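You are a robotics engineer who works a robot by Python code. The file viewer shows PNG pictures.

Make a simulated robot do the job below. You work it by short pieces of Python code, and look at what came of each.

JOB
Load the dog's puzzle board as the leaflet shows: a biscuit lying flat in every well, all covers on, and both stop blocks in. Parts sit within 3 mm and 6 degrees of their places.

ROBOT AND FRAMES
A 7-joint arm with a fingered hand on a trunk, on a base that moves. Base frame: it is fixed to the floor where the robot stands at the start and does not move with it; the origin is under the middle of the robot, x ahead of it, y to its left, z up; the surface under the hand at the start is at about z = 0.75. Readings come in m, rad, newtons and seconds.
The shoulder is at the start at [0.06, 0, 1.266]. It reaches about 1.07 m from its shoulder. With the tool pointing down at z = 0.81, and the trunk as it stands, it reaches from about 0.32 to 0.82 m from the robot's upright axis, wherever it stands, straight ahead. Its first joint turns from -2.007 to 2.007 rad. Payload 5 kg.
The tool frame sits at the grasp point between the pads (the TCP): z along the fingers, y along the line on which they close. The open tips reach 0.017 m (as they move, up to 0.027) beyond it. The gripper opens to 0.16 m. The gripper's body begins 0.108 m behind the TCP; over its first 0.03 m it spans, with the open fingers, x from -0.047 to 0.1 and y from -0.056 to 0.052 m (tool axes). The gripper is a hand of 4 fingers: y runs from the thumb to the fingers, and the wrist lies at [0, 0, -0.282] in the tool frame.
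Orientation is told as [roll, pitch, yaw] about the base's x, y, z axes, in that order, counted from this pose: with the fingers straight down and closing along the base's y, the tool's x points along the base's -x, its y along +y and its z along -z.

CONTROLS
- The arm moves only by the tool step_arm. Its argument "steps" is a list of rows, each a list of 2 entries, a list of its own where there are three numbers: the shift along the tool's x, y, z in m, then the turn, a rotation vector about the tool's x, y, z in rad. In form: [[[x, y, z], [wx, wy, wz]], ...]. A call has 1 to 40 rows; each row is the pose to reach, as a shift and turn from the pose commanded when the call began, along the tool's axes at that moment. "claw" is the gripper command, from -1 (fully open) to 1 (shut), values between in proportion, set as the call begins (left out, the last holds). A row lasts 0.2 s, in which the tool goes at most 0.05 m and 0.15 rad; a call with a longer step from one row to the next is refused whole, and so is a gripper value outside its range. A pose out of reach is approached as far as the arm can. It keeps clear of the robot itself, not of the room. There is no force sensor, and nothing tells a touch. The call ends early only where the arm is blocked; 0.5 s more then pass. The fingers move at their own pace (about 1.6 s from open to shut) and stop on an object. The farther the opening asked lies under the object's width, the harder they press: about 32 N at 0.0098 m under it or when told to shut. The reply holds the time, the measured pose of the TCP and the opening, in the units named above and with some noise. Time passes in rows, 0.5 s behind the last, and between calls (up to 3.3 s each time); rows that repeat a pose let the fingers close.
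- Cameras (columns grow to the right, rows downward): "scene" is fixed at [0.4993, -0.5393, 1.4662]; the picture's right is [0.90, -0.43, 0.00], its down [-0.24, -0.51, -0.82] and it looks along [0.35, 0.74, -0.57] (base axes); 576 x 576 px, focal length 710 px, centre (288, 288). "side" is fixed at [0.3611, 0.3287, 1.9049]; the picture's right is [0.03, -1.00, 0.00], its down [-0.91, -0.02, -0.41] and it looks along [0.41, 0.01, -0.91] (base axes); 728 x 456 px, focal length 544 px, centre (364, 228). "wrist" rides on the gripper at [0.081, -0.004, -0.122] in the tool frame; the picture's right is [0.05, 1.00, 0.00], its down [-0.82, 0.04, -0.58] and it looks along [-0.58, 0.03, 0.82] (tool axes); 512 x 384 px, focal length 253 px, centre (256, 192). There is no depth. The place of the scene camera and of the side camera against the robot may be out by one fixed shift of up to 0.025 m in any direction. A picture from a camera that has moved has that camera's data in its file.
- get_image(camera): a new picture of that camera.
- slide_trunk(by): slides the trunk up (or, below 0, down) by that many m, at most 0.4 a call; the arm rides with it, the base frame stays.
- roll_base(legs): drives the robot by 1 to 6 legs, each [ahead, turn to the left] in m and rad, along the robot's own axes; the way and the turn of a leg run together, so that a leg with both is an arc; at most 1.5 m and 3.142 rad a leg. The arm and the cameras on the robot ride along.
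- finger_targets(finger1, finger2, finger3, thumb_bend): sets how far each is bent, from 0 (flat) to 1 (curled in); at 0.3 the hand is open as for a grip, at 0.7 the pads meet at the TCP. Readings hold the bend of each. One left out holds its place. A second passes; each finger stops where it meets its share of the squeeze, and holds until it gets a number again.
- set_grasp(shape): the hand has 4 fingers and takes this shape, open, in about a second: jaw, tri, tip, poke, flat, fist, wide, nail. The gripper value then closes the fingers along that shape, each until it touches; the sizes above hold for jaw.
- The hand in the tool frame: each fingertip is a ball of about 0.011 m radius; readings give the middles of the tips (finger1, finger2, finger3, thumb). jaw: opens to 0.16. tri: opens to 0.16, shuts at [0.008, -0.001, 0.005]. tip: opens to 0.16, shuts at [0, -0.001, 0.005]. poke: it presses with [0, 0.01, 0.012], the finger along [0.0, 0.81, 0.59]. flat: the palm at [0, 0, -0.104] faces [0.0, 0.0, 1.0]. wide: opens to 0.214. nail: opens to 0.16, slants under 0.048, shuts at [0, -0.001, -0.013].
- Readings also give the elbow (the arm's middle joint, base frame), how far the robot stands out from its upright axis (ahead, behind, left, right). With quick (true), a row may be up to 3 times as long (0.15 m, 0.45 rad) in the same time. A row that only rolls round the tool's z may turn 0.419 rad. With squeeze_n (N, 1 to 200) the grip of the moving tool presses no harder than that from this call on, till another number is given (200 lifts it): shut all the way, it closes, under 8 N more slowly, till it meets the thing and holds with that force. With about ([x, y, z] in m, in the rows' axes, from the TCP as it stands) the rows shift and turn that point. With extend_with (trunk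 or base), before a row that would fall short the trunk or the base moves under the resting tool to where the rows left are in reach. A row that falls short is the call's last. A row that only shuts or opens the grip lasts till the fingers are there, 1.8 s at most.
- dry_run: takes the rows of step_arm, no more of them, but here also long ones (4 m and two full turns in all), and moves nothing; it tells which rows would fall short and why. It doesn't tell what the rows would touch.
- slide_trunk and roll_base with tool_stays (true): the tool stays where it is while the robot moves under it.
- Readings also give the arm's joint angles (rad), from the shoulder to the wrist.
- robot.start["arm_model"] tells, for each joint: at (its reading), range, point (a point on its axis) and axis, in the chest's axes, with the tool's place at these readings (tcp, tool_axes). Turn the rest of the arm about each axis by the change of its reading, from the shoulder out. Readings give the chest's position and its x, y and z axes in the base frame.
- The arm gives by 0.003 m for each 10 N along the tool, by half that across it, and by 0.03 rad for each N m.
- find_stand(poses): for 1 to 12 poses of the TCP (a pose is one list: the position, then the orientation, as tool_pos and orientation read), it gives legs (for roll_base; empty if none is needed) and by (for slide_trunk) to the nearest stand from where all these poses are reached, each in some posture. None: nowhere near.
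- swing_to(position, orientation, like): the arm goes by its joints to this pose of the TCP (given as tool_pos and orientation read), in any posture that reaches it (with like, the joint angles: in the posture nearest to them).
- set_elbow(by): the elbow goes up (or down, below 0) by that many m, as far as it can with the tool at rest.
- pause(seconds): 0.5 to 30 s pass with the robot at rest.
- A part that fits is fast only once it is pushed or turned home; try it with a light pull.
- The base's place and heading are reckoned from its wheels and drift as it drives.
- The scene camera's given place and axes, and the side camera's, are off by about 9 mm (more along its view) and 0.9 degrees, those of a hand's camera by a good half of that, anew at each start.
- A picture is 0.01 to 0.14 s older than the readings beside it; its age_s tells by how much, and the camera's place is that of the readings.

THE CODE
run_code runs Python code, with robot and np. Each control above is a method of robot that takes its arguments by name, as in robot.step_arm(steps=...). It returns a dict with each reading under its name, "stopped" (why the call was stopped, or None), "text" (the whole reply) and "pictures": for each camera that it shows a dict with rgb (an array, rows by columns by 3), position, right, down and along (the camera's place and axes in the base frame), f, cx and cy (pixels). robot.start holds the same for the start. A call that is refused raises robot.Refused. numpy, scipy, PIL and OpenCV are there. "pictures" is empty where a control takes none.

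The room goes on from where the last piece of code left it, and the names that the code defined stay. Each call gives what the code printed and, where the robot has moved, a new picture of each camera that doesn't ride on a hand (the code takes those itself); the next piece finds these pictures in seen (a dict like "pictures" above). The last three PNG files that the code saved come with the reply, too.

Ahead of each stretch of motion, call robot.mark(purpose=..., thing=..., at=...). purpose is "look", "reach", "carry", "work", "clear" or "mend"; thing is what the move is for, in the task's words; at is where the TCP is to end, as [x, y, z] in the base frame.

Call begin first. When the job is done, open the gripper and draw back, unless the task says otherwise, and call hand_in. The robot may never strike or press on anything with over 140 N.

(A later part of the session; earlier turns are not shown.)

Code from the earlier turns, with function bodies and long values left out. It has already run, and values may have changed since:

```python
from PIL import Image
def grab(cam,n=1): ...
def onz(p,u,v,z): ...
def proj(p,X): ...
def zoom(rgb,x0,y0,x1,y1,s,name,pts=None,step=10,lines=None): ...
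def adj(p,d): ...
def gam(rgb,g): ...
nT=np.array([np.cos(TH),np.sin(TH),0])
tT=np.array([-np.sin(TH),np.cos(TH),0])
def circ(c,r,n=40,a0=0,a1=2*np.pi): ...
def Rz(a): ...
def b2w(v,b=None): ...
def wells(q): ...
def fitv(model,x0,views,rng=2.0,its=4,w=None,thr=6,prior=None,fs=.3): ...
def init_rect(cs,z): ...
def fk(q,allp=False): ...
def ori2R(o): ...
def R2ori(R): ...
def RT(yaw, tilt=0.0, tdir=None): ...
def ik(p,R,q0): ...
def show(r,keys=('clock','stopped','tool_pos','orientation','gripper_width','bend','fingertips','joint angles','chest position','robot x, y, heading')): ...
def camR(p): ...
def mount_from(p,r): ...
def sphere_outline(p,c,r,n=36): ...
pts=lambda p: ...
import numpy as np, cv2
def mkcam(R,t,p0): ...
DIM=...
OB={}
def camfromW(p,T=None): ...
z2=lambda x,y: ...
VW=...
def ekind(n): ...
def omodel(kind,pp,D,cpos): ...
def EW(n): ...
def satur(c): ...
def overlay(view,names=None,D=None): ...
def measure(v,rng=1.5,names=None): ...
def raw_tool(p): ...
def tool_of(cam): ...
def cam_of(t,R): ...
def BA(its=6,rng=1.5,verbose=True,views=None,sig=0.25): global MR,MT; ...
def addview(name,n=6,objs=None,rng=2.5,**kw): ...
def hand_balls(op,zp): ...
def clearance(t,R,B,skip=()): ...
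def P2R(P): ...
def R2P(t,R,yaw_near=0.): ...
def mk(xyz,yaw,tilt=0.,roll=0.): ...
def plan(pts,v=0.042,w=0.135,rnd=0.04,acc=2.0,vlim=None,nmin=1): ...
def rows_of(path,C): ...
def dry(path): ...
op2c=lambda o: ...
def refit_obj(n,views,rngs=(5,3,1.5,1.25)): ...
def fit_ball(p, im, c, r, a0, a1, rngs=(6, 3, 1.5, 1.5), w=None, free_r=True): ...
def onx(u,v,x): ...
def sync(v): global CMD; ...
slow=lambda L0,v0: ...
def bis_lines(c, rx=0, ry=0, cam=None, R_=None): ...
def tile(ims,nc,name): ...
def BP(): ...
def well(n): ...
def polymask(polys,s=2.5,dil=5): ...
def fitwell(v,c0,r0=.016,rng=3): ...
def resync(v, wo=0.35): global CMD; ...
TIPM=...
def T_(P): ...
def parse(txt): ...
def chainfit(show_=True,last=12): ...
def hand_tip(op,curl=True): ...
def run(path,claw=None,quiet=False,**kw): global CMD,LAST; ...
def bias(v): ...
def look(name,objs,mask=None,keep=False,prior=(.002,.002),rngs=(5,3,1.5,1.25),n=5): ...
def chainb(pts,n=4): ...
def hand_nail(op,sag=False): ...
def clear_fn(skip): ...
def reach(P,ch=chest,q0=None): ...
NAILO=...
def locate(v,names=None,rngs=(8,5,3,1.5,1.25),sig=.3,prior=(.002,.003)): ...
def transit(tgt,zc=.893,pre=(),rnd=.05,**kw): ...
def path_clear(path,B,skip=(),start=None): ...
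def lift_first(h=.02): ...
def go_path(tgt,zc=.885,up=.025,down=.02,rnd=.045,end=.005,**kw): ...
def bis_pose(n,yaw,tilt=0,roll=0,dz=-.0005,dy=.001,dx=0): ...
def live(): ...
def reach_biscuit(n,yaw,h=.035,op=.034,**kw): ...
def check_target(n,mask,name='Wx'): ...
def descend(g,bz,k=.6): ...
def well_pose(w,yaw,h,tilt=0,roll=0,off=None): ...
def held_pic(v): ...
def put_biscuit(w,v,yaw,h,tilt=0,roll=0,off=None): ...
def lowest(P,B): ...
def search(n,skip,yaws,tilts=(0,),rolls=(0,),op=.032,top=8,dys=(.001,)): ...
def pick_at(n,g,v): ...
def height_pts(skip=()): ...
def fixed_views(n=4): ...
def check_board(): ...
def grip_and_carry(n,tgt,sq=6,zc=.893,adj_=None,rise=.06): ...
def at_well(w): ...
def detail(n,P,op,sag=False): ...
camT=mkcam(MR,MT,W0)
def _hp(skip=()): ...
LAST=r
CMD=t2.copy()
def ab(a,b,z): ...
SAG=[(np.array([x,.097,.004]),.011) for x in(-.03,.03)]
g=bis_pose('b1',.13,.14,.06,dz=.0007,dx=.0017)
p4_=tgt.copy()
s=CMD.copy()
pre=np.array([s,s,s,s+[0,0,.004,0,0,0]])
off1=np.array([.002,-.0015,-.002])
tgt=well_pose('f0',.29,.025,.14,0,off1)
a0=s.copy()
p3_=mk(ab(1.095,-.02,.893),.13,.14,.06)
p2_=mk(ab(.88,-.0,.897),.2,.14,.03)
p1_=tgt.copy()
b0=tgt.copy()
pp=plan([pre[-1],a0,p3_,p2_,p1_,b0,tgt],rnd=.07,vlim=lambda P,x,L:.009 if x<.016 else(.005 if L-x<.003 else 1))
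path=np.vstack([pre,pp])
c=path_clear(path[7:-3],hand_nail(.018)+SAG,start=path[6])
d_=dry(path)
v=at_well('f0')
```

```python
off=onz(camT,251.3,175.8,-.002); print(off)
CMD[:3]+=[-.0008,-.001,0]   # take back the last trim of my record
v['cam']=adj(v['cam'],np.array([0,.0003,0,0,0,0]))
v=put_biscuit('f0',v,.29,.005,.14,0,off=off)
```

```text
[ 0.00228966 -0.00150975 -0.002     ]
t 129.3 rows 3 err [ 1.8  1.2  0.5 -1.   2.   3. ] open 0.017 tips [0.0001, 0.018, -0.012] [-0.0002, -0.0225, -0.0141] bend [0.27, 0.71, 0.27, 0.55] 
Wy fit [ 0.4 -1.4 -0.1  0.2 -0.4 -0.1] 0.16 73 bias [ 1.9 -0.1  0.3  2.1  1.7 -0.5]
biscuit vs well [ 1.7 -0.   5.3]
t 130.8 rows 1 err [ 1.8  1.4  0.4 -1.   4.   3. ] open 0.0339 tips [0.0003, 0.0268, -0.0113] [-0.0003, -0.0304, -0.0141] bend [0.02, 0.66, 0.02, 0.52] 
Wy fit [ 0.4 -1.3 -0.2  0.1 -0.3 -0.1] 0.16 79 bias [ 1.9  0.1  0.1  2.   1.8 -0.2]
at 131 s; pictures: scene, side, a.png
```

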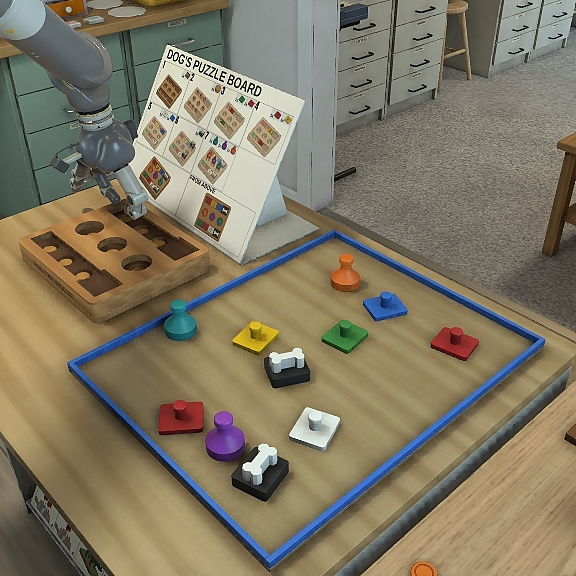

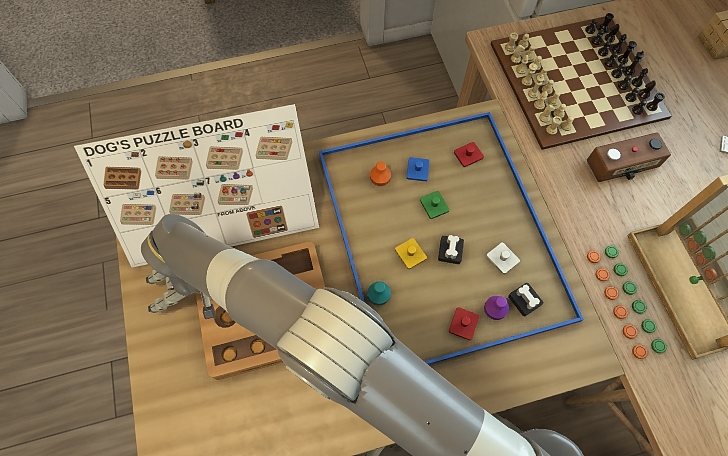

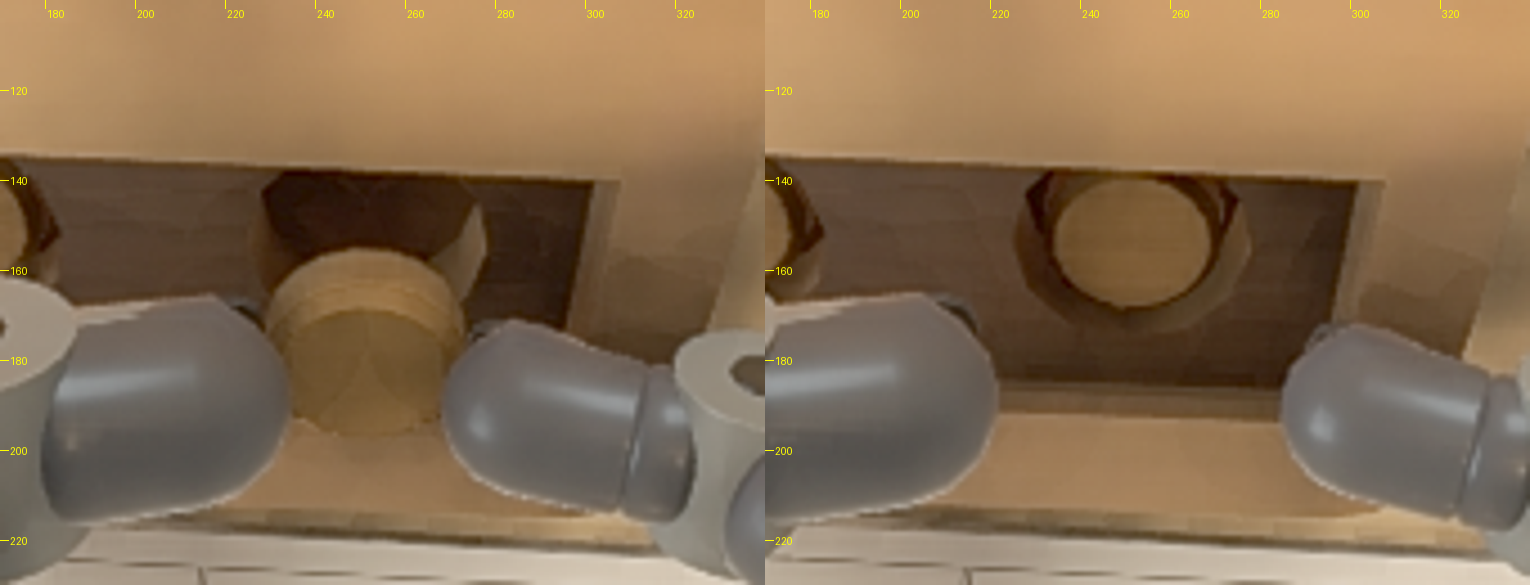

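```python
CMD[:3]+=[.001,0,0]
def ring(c,r,h,n=60):
    X=circ([c[0],c[1],DIM['zt']+h],r,n)[0]; return np.vstack([X,X[:1]])
ims=[]
for k,box in(('Wd',(300,35,490,180)),('Wb',(370,40,480,135))):
    vv=VW[k]; n='white' if k=='Wd' else 'redN'; c=OB[n]['p']
    L=[proj(vv['cam'],ring(c,r_,h_)) for r_,h_ in((.0075,.0068),(.0088,.0215),(.0088,.0255))]
    s_=760/(box[2]-box[0]); ims+= [zoom(gam(vv['rgb'],1.0),*box,s_,None,step=20).crop((0,0,760,580)),zoom(vv['rgb'],*box,s_,None,step=20,lines=L).crop((0,0,760,580))]
tile(ims,2,'a.png')
vv=VW['Wh']; L=[proj(vv['cam'],b2w([[-DIM['co']+DIM['hn'],y_,-d_] for y_ in(-.057,.116)],BP())) for d_ in(0,.004)]
zoom(gam(vv['rgb'],.6),0,170,130,220,11,'b.png',lines=L,step=10)
def hand_tip(op,sag=False):
    d=(op-.036)/2
    B=chainb([([0,.0277+d,.0065],.011),([0,.0455+d,-.0152],.011),([0,.058+d*.7,-.054],.013),([0,.04,-.11],.014)])
    B+=chainb([([0,-.0305-d,.004],.013),([0,-.040-d,-.0204],.013),([0,-.0625-d*.7,-.0535],.015),([0,-.035,-.11],.016)])
    for x in(-.03,.03):
        B+=chainb([([x,.1245,-.0145],.011),([x,.045,-.115],.013)],10)
        if sag: B+=chainb([([x,.11,-.004],.011),([x,.045,-.115],.013)],10)+chainb([([x,.095,.0045],.011),([x,.09,-.03],.013),([x,.045,-.115],.013)],5)
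    return B+[(np.array([.085,-.004,-.128]),.025)]
HK=.0263
def part_pose(n,yaw,h,tilt=0,roll=.04,dy=.0012):
    p=OB[n]['p']; P=mk([0,0,0],yaw,tilt,roll); P[:3]=np.array([p[0],p[1],DIM['zt']+h])+Rz(yaw)@[0,dy,0]; return P
done=[]
for n in('green','redF','redN','yellow','white','blue'):
    f=clear_fn([n]+done); psi=OB[n]['p'][2]; out=[]
    for base in(psi,psi-np.sign(psi)*np.pi):
        for o in(-.3,-.15,0,.15,.3):
            P=part_pose(n,base+o,HK); c=f(P[:3],P2R(P),hand_tip(.032)); c2=f(P[:3],P2R(P),hand_tip(.02,True)); out.append('%.2f: %d/%d %s'%(base+o,c[0]*1e3,c2[0]*1e3,c2[1]))
    print(n,' | '.join(out)); done.append(n)
```

```text
green -1.42: 16/-8 blue | -1.27: 20/3 blue | -1.12: 19/2 blue | -0.97: 11/-8 blue | -0.82: -3/-8 blue | 1.72: 3/-9 blkM | 1.87: 6/0 blkM | 2.02: 2/-8 blkM | 2.17: 2/-9 blkM | 2.32: 10/-9 blkM
redF 0.21: 8/4 blue | 0.36: 17/12 blue | 0.51: 8/3 blue | 0.66: 8/0 blue | 0.81: 16/10 blue | -2.93: 34/3 tray | -2.78: 35/3 tray | -2.63: 31/3 tray | -2.48: 26/4 tray | -2.33: 23/4 tray
redN 0.92: 15/13 tray | 1.07: 20/5 tray | 1.22: 21/3 tray | 1.37: 19/6 tray | 1.52: 17/13 tray | -2.22: 9/-2 purple | -2.07: 22/4 purple | -1.92: 20/13 purple | -1.77: 8/8 blkM | -1.62: 8/8 blkM
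yellow -1.30: 41/41 blkM | -1.15: 37/38 blkM | -1.00: 33/36 blkM | -0.85: 29/33 blkM | -0.70: 26/30 blkM | 1.85: 43/32 teal | 2.00: 39/40 blkM | 2.15: 35/37 blkM | 2.30: 30/24 blkM | 2.45: 26/10 blkM
white -1.18: 26/29 blkN2 | -1.03: 25/21 blkM | -0.88: 27/8 blkM | -0.73: 14/-2 blkM | -0.58: 3/-7 blkM | 1.96: 7/0 blkN2 | 2.11: 3/-8 blkN2 | 2.26: 2/-9 blkN2 | 2.41: 5/-9 blkN2 | 2.56: 20/0 blkN2
blue 1.17: 43/26 orange | 1.32: 47/39 orange | 1.47: 51/51 orange | 1.62: 51/51 blkM | 1.77: 54/54 blkM | -1.97: 24/5 tray | -1.82: 24/3 tray | -1.67: 23/3 tray | -1.52: 23/3 tray | -1.37: 26/3 tray
at 131 s; pictures: a.png, b.png
```

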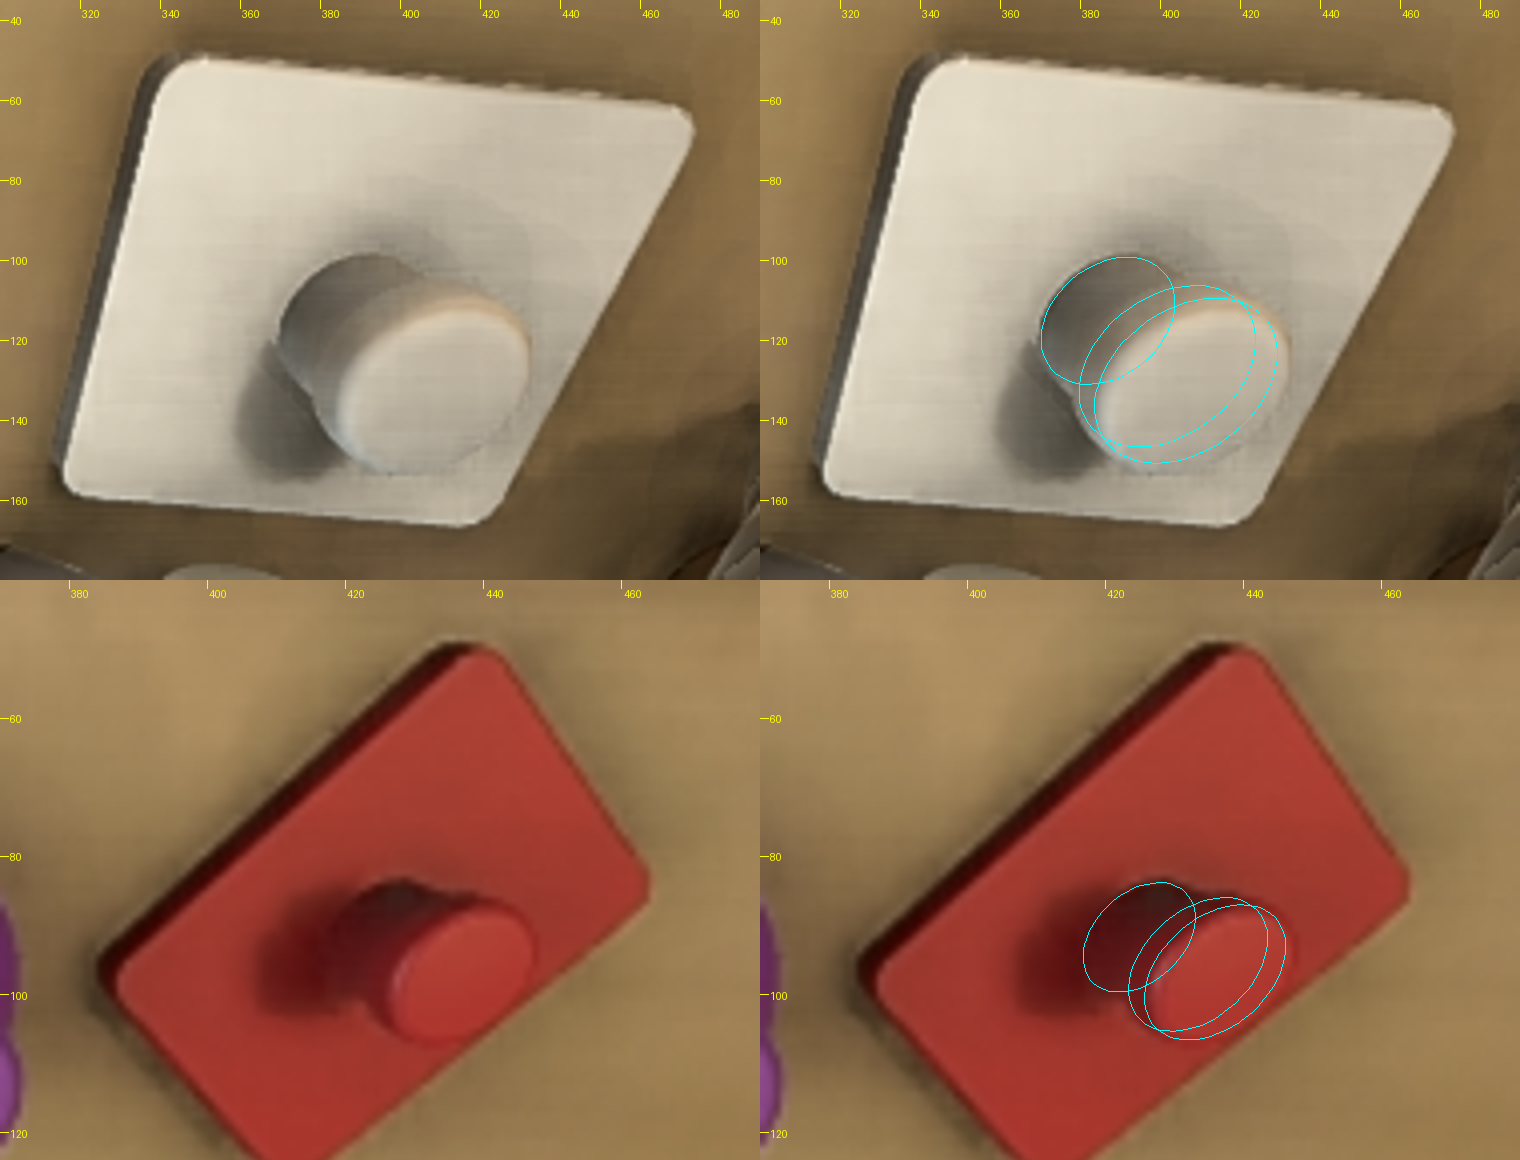

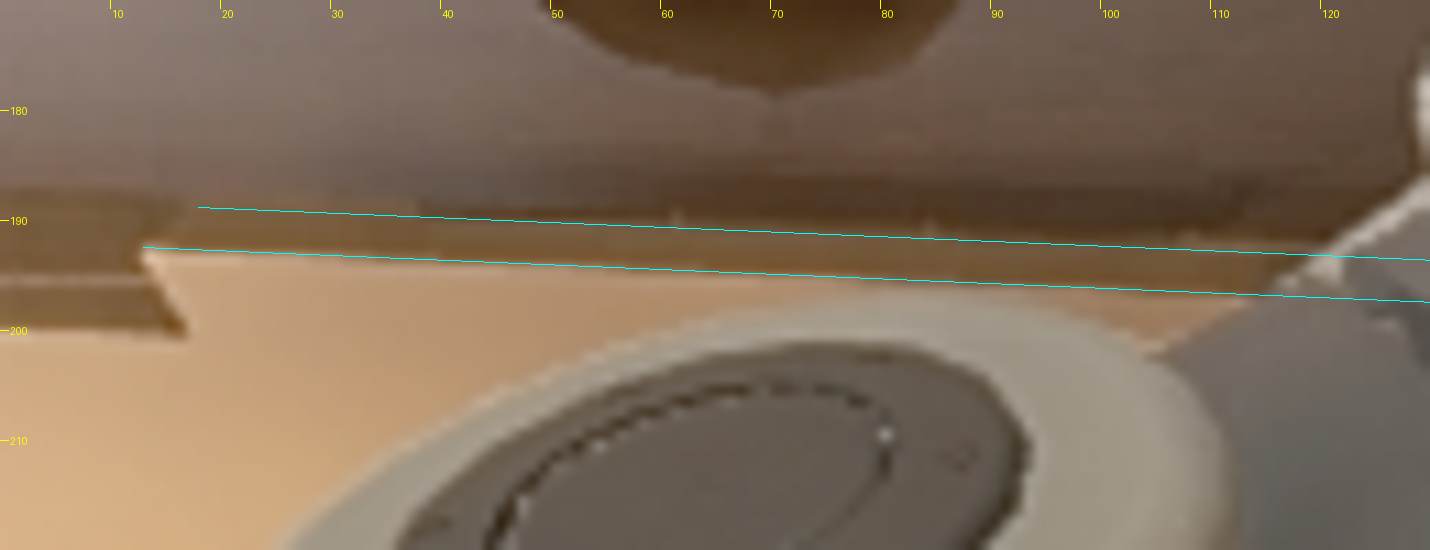

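```python
import inspect
print({k:round(v,5) for k,v in DIM.items()})
vs=fixed_views()
Image.fromarray(vs[0]['rgb']).resize((1152,1152),Image.BICUBIC).save('s.png')
Image.fromarray(vs[1]['rgb']).resize((1456,912),Image.BICUBIC).save('d.png')
w=grab('wrist',3); Image.fromarray(w['rgb']).resize((1024,768),Image.BICUBIC).save('w.png')
```

```text
{'sW': np.float64(0.05031), 'sL': np.float64(0.05796), 'sH': np.float64(0.00686), 'kH': np.float64(0.0263), 'kR': np.float64(0.0088), 'bW': np.float64(0.05004), 'bL': np.float64(0.05598), 'bH': np.float64(0.01546), 'cR': np.float64(0.02458), 'cH': np.float64(0.01436), 'ckH': np.float64(0.0526), 'ckR': np.float64(0.0115), 'iR': np.float64(0.01222), 'iH': np.float64(0.00905), 'zt': np.float64(0.78678), 'tW': np.float64(0.55038), 'tL': np.float64(0.43956), 'tw': np.float64(0.00674), 'tH': np.float64(0.01163), 'rs': np.float64(0.02563), 'sp': np.float64(0.07793), 'co': np.float64(0.07598), 'hn': np.float64(0.01981), 'hw': np.float64(0.02608), 'y0': np.float64(-0.11719), 'y1': np.float64(0.11617), 'yw': np.float64(-0.0575), 'BH': np.float64(0.03585)}
at 131 s; pictures: s.png, d.png, w.png
```

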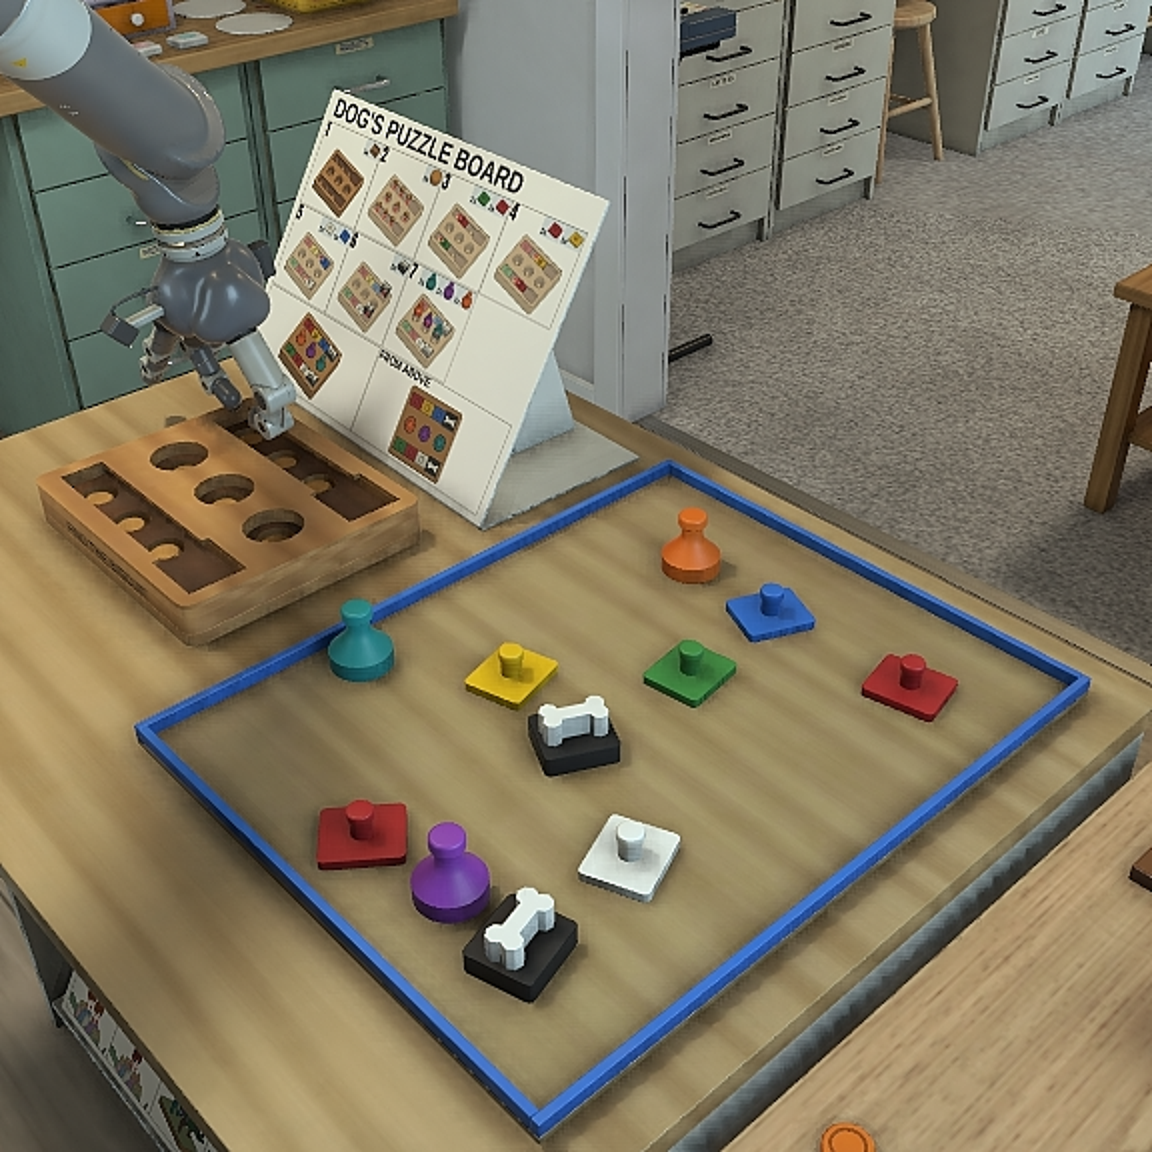

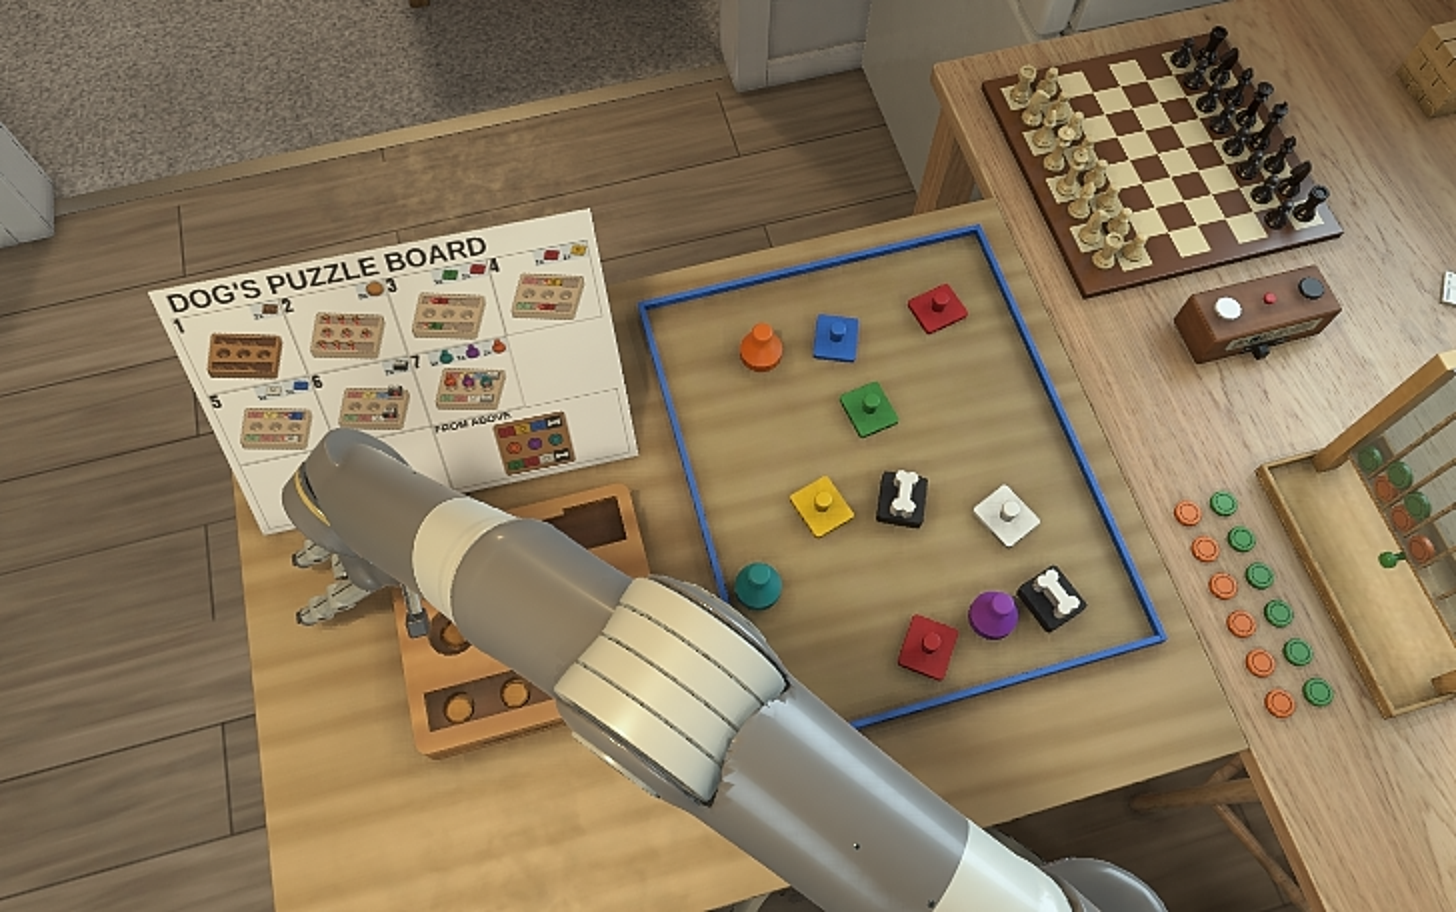

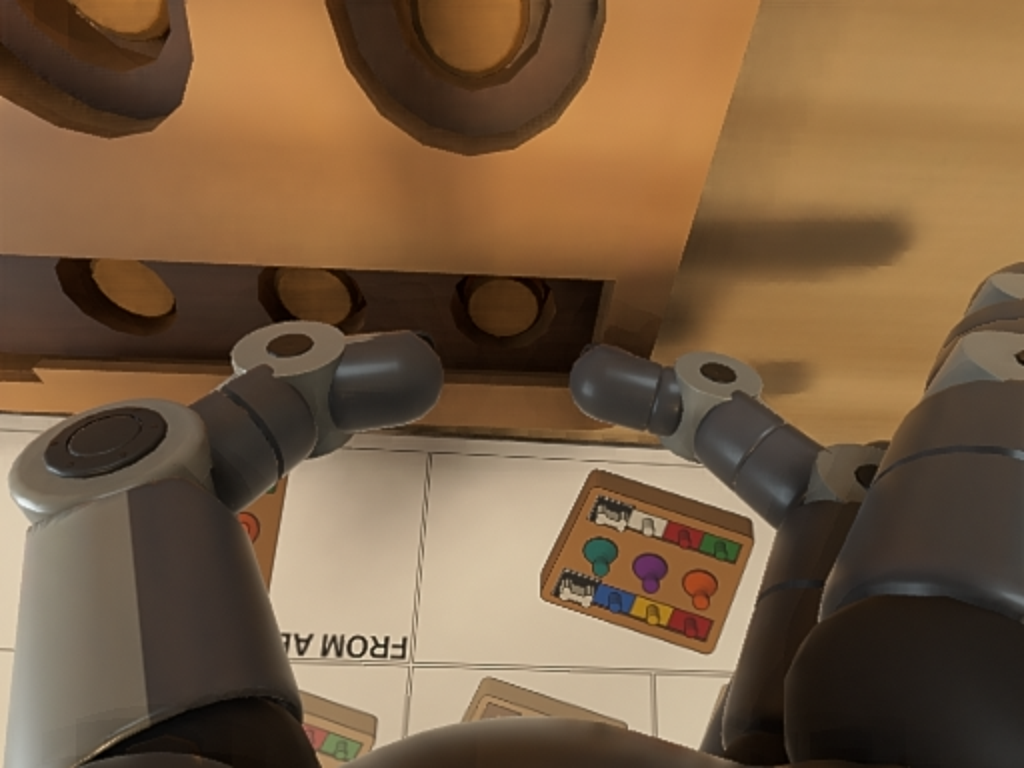

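```python
check_board()
g=part_pose('green',-1.15,HK); hov=g.copy(); hov[2]=.875
a=CMD.copy(); a[2]+=.035
b=CMD+(hov-CMD)*.25; b[2]=.885; b[3]=.2; b[4]=.05; b[0]-=.02
c=CMD+(hov-CMD)*.6; c[2]=.895; c[3]=-.45; c[4]=0
path=plan([CMD,a,b,c,hov],rnd=.05)
print(len(path),path_clear(path[1:],hand_nail(.034),start=path[0]),dry(path))
print(path.round(3))
print('open tip at hover',path_clear([hov],hand_tip(.16),start=hov))
```

```text
board moved by [ 0.   0.  -0.1] (np.float64(0.07036030752966685), 387)
15 (-0.0088, 'leaflet', 8) every row is in reach
fingertips at the last pose, as now bent (base frame): [[1.037, 0.245, 0.894], [0.961, 0.178, 0.888], [1.061, 0.19, 0.893], [0.909, 0.155, 0.887]]
[[ 0.725  0.635  0.844  0.288  0.138  0.   ]
 [ 0.734  0.606  0.866  0.266  0.116  0.003]
 [ 0.744  0.568  0.875  0.237  0.087  0.006]
 [ 0.757  0.529  0.882  0.187  0.061  0.009]
 [ 0.774  0.492  0.886  0.089  0.042  0.012]
 [ 0.793  0.458  0.889 -0.041  0.031  0.015]
 [ 0.812  0.425  0.891 -0.172  0.021  0.018]
 [ 0.831  0.392  0.893 -0.303  0.011  0.021]
 [ 0.849  0.358  0.893 -0.435  0.004  0.024]
 [ 0.866  0.323  0.892 -0.566  0.     0.027]
 [ 0.883  0.288  0.888 -0.698  0.     0.03 ]
 [ 0.899  0.253  0.884 -0.83   0.     0.033]
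 [ 0.915  0.217  0.88  -0.961  0.     0.036]
 [ 0.93   0.184  0.877 -1.086  0.     0.039]
 [ 0.937  0.166  0.875 -1.15   0.     0.04 ]]
open tip at hover (0.0358, 'blkM', 0)
at 131 s; pictures: scene, side
```

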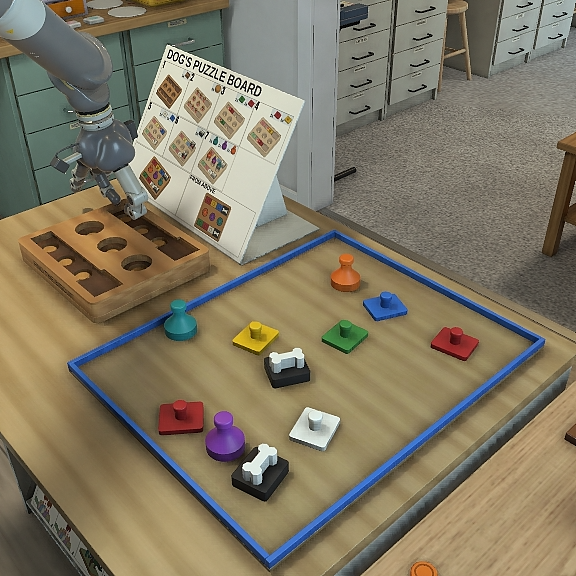

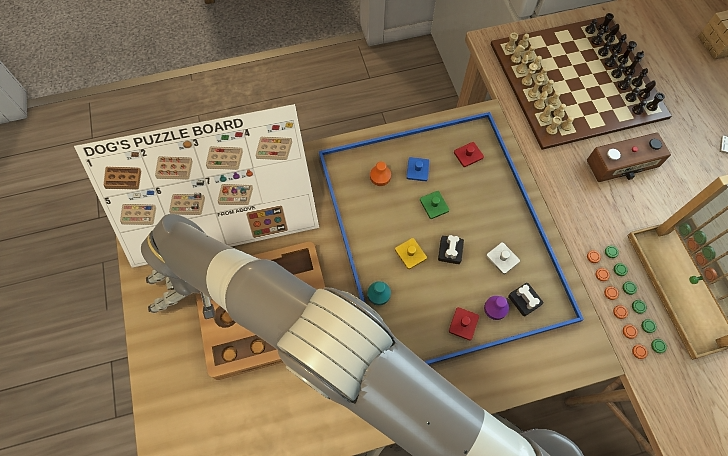

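```python
def curve(s,t,bow,sk,zc,up,down,N=24):
    # smooth arc from s to t: bowed toward the robot by bow, turn skewed by sk, lifted to zc
    u=np.linspace(0,1,N+1); D=s+(t-s)*u[:,None]
    D[:,:2]-=np.outer(np.sin(np.pi*u),np.asarray(nT)[:2])*bow
    w=u+sk*u*(1-u); D[:,3:]=s[3:]+(t-s)[3:]*w[:,None]
    L=np.linalg.norm((t-s)[:2]); k=min(.4,.07/L)
    s1=s[2]+up; t1=t[2]+down; zc=max(zc,s1,t1)
    e0=np.clip(u/k,0,1); e1=np.clip((1-u)/k,0,1)
    D[:,2]=zc-(zc-s1)*(1-e0)**2-(zc-t1)*(1-e1)**2
    pts=([s] if up else [])+list(D)+([t] if down else [])
    return pts
def best_path(t,B,zc=.885,up=.02,down=0.,skip=(),need=.018,end=None,s=None,v=.044,w=.14,skipn=(1,0),verbose=True):
    s=CMD if s is None else s; f=clear_fn(skip); res=[]
    for bow in(0,.02,.04,.06,.08,.11):
        for sk in(0,-.4,.4,-.8,.8):
            p=plan(curve(s,t,bow,sk,zc,up,down),v=v,w=w,rnd=.02,vlim=slow(.003,end) if end else None)
            q=np.vstack([s,p]); q=np.vstack([[a+(b-a)*x for x in(.33,.66,1)] for a,b in zip(q[:-1],q[1:])])
            far=(np.linalg.norm(q[:,:2]-s[:2],axis=1)>.03*skipn[0])&(np.linalg.norm(q[:,:2]-t[:2],axis=1)>=.03*skipn[1])
            c=min((f(P[:3],P2R(P),B) for P in q[far]),key=lambda x:x[0])
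            res.append((max(0,need-c[0])*1000+len(p)+bow*20+abs(sk)*.5,bow,sk,c,p))
    res.sort(key=lambda x:x[0]); r=res[0]
    if verbose: print('bow',r[1],'skew',r[2],'clear',round(r[3][0],4),r[3][1],'rows',len(r[4]))
    return r[4]
path=best_path(hov,hand_nail(.034),zc=.885,up=.02,need=.025)
print(path.round(3)); print(dry(path))
```

```text
bow 0.06 skew 0 clear 0.0272 leaflet rows 15
[[ 0.725  0.635  0.844  0.284  0.139  0.   ]
 [ 0.727  0.609  0.87   0.212  0.132  0.002]
 [ 0.73   0.57   0.884  0.107  0.122  0.005]
 [ 0.734  0.53   0.885 -0.007  0.111  0.008]
 [ 0.741  0.489  0.885 -0.122  0.1    0.011]
 [ 0.75   0.449  0.885 -0.238  0.089  0.015]
 [ 0.763  0.41   0.885 -0.353  0.077  0.018]
 [ 0.78   0.372  0.885 -0.468  0.066  0.021]
 [ 0.799  0.336  0.885 -0.582  0.055  0.024]
 [ 0.822  0.302  0.885 -0.692  0.044  0.027]
 [ 0.846  0.269  0.885 -0.801  0.034  0.03 ]
 [ 0.873  0.237  0.885 -0.907  0.024  0.033]
 [ 0.9    0.206  0.884 -1.012  0.013  0.036]
 [ 0.925  0.179  0.879 -1.106  0.004  0.039]
 [ 0.937  0.166  0.875 -1.15   0.     0.04 ]]
every row is in reach
fingertips at the last pose, as now bent (base frame): [[1.037, 0.245, 0.894], [0.961, 0.178, 0.888], [1.061, 0.19, 0.893], [0.909, 0.155, 0.887]]
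at 131 s; pictures: scene, side
```

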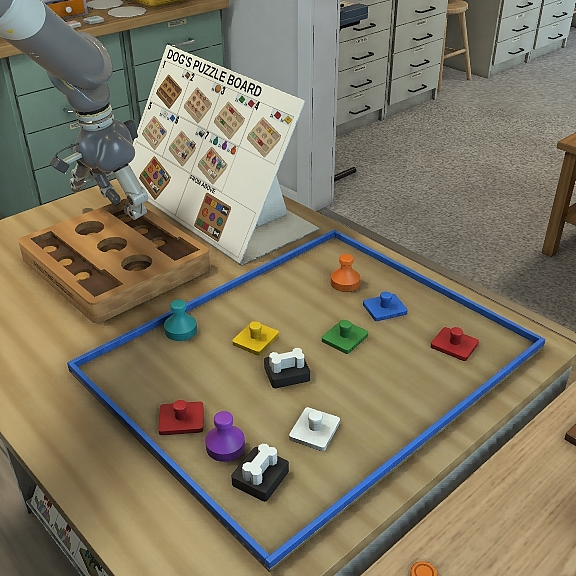

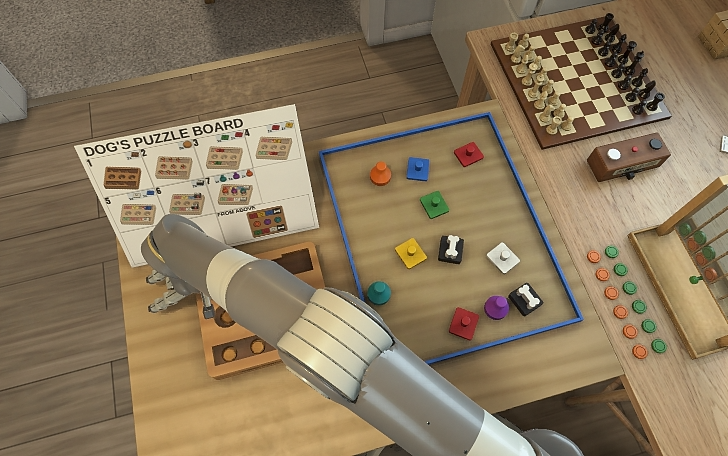

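```python
g=part_pose('green',-1.13,HK); hov=g.copy(); hov[2]=.868
path=best_path(hov,hand_nail(.034),zc=.885,up=.02,need=.025)
print('open tip at hover',path_clear([hov],hand_tip(.16),start=hov))
robot.mark(purpose='reach',thing='green slider',at=g[:3].round(4).tolist())
r=run(path)
r=robot.set_grasp(shape='tip'); LAST=r; print(r['text'][:600])
w=grab('wrist',3); Image.fromarray(w['rgb']).resize((1024,768),Image.BICUBIC).save('w.png')
vs=fixed_views(); zoom(vs[1]['rgb'],180,230,340,390,6,'d.png',step=0)
```

```text
bow 0.06 skew 0 clear 0.0273 leaflet rows 15
open tip at hover (0.029, 'blkM', 0)
t 134.3 rows 15 err [ 0.1  2.   1.6 -3.  -4.   2. ] open 0.0339 tips [0.0003, 0.0268, -0.0113] [-0.0003, -0.0304, -0.0141] bend [0.02, 0.66, 0.02, 0.52] 
clock: 135.2
tool_pos: [0.9379, 0.1683, 0.8696]
orientation: [0.044, 0.001, -1.13]
gripper_width: 0.1598
shape: tip
bend: [0.02, 0.3, 0.02, 0.32]
fingertips: [[0.0292, 0.1226, -0.0129], [0.0001, 0.0898, 0.0069], [-0.0299, 0.1247, -0.0143], [-0.0002, -0.0894, 0.0058]]
joint angles: [-0.136, 0.778, -0.394, 1.536, 0.115, 1.007, -0.812]
elbow: [0.5977, 0.1741, 1.3698]
trunk travel left (down, up): [-0.726, 0.264]
robot x, y, heading: [0.2638, 0.0451, 0.291]
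stands out: [0.825, 0.302, 0.345, 0.345]
chest position: [0.2614, 0.0457, 1.1155]
chest axes: [[0.9568, 0.2906, -0.0001], [-0.2906, 0.9568, 0.
at 135 s; pictures: scene, side, w.png, d.png
```

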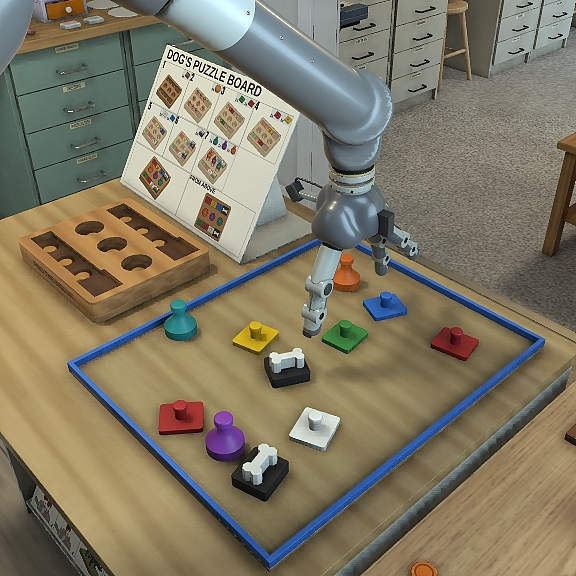

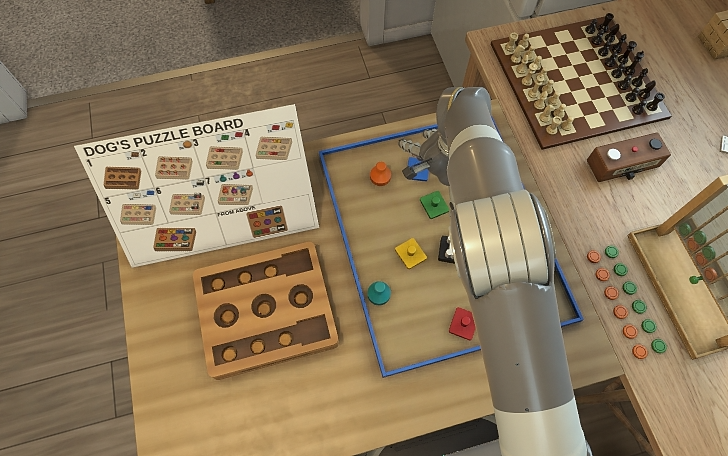

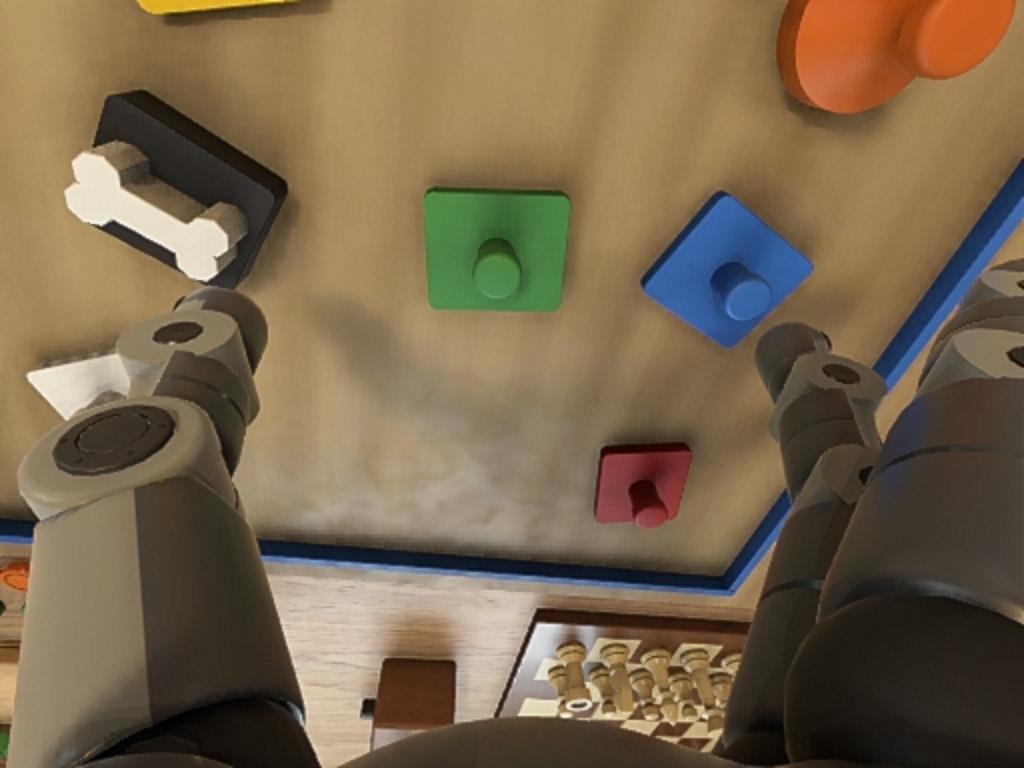

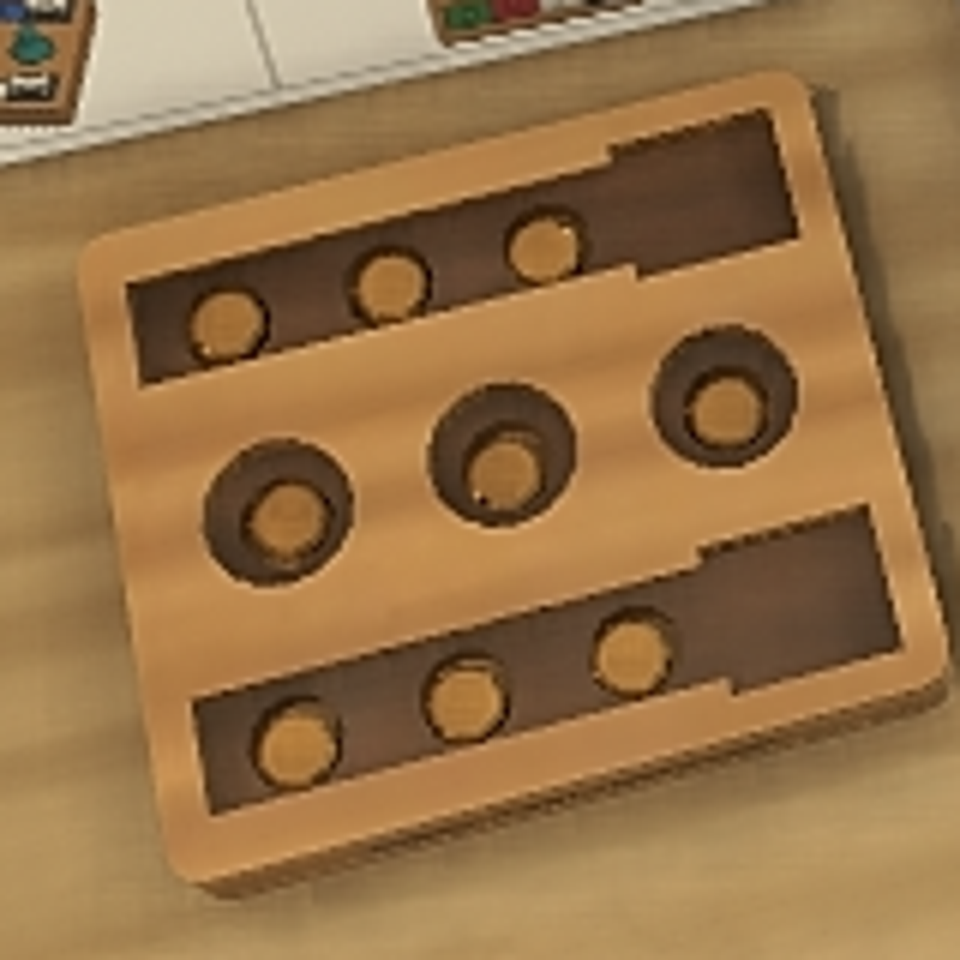

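```python
print(TIPM.shape); 
OPENM=polymask([[(0,260),(8,225),(50,195),(55,165),(85,145),(120,140),(138,160),(135,215),(120,250),(155,355),(180,384),(0,384)],[(512,125),(485,135),(450,200),(442,180),(415,158),(385,158),(372,180),(390,245),(355,384),(512,384)],[(150,384),(200,362),(300,355),(380,365),(380,384)]]) if True else None
v,p1=check_target('green',OPENM)
zoom(v['rgb'],0,0,512,384,2,'w.png',pts=None,step=0,lines=[[p,p+.3] for p in overlay(v,live())])
print(OB['green']['p'],p1)
```

```text
(384, 512)
Wx fit [ 1.6 -0.1  0.3 -0.4 -1.7 -2.4] 0.2 136 bias [ 0.4 -0.7  1.2  0.8 -1.5  3.8]
green seen off by [ 0.3 -0.2 -2.9] (np.float64(0.16793451447578345), 35)
[ 0.93636506  0.16585405 -1.12101921] [ 0.93662091  0.16562231 -1.12392859]
at 135 s; pictures: w.png
```

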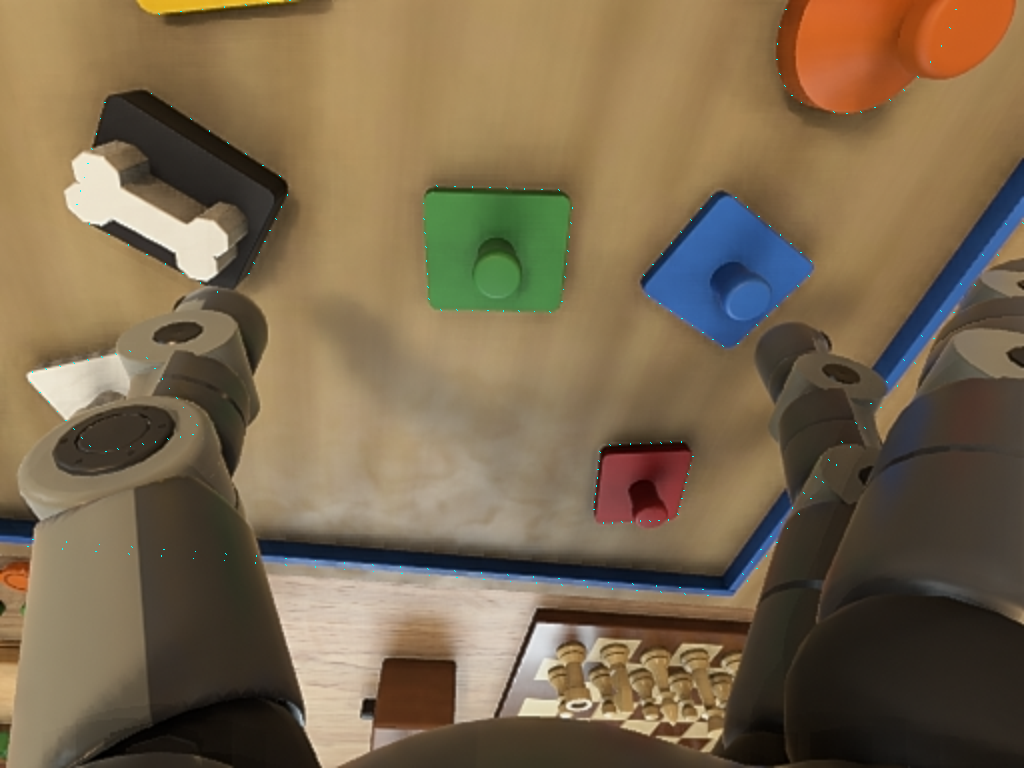

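```python
OB['green']['p']=(OB['green']['p']+p1)/2
g=part_pose('green',-1.13,HK); bz=bias(v); tgt=g.copy(); tgt[:3]-=bz[:3]*.5
s=np.array([.05,.16,.34,.56,.76,.9,.97,1]); path=CMD+(tgt-CMD)*s[:,None]
path[:,:2]=CMD[:2]+(tgt-CMD)[:2]*np.minimum(1,s*2)[:,None]
r=run(path,claw=op2c(.032),squeeze_n=10)
v,p1=check_target('green',TIPM)
t,R=tool_of(v['cam']); print('knob in tool',(R.T@(np.r_[p1[:2],DIM['zt']+.021]-t)*1000).round(1),'h',t[2]-DIM['zt'],r['fingertips'])
zoom(v['rgb'],150,80,370,260,5,'w.png',step=0)
```

```text
t 137.3 rows 8 err [-0.6  1.3 -0.3  0.  -3.   4. ] open 0.0438 tips [0.0001, 0.0269, 0.0066] [0.0006, -0.0402, 0.0042] bend [0.02, 0.62, 0.02, 0.57] 
Wx fit [ 1.3  0.4 -0.3  0.4 -0.3 -0.6] 0.13 53 bias [ 0.3  0.6 -1.2  0.1 -2.2  1.4]
green seen off by [ 0.1 -0.1  0.1] (np.float64(0.11730470130519707), 22)
knob in tool [-1.  -1.8  3.5] h 0.024531830783849906 [[0.0292, 0.1226, -0.0129], [0.0001, 0.0269, 0.0066], [-0.0299, 0.1247, -0.0143], [0.0006, -0.0402, 0.0042]]
at 137 s; pictures: scene, side, w.png
```

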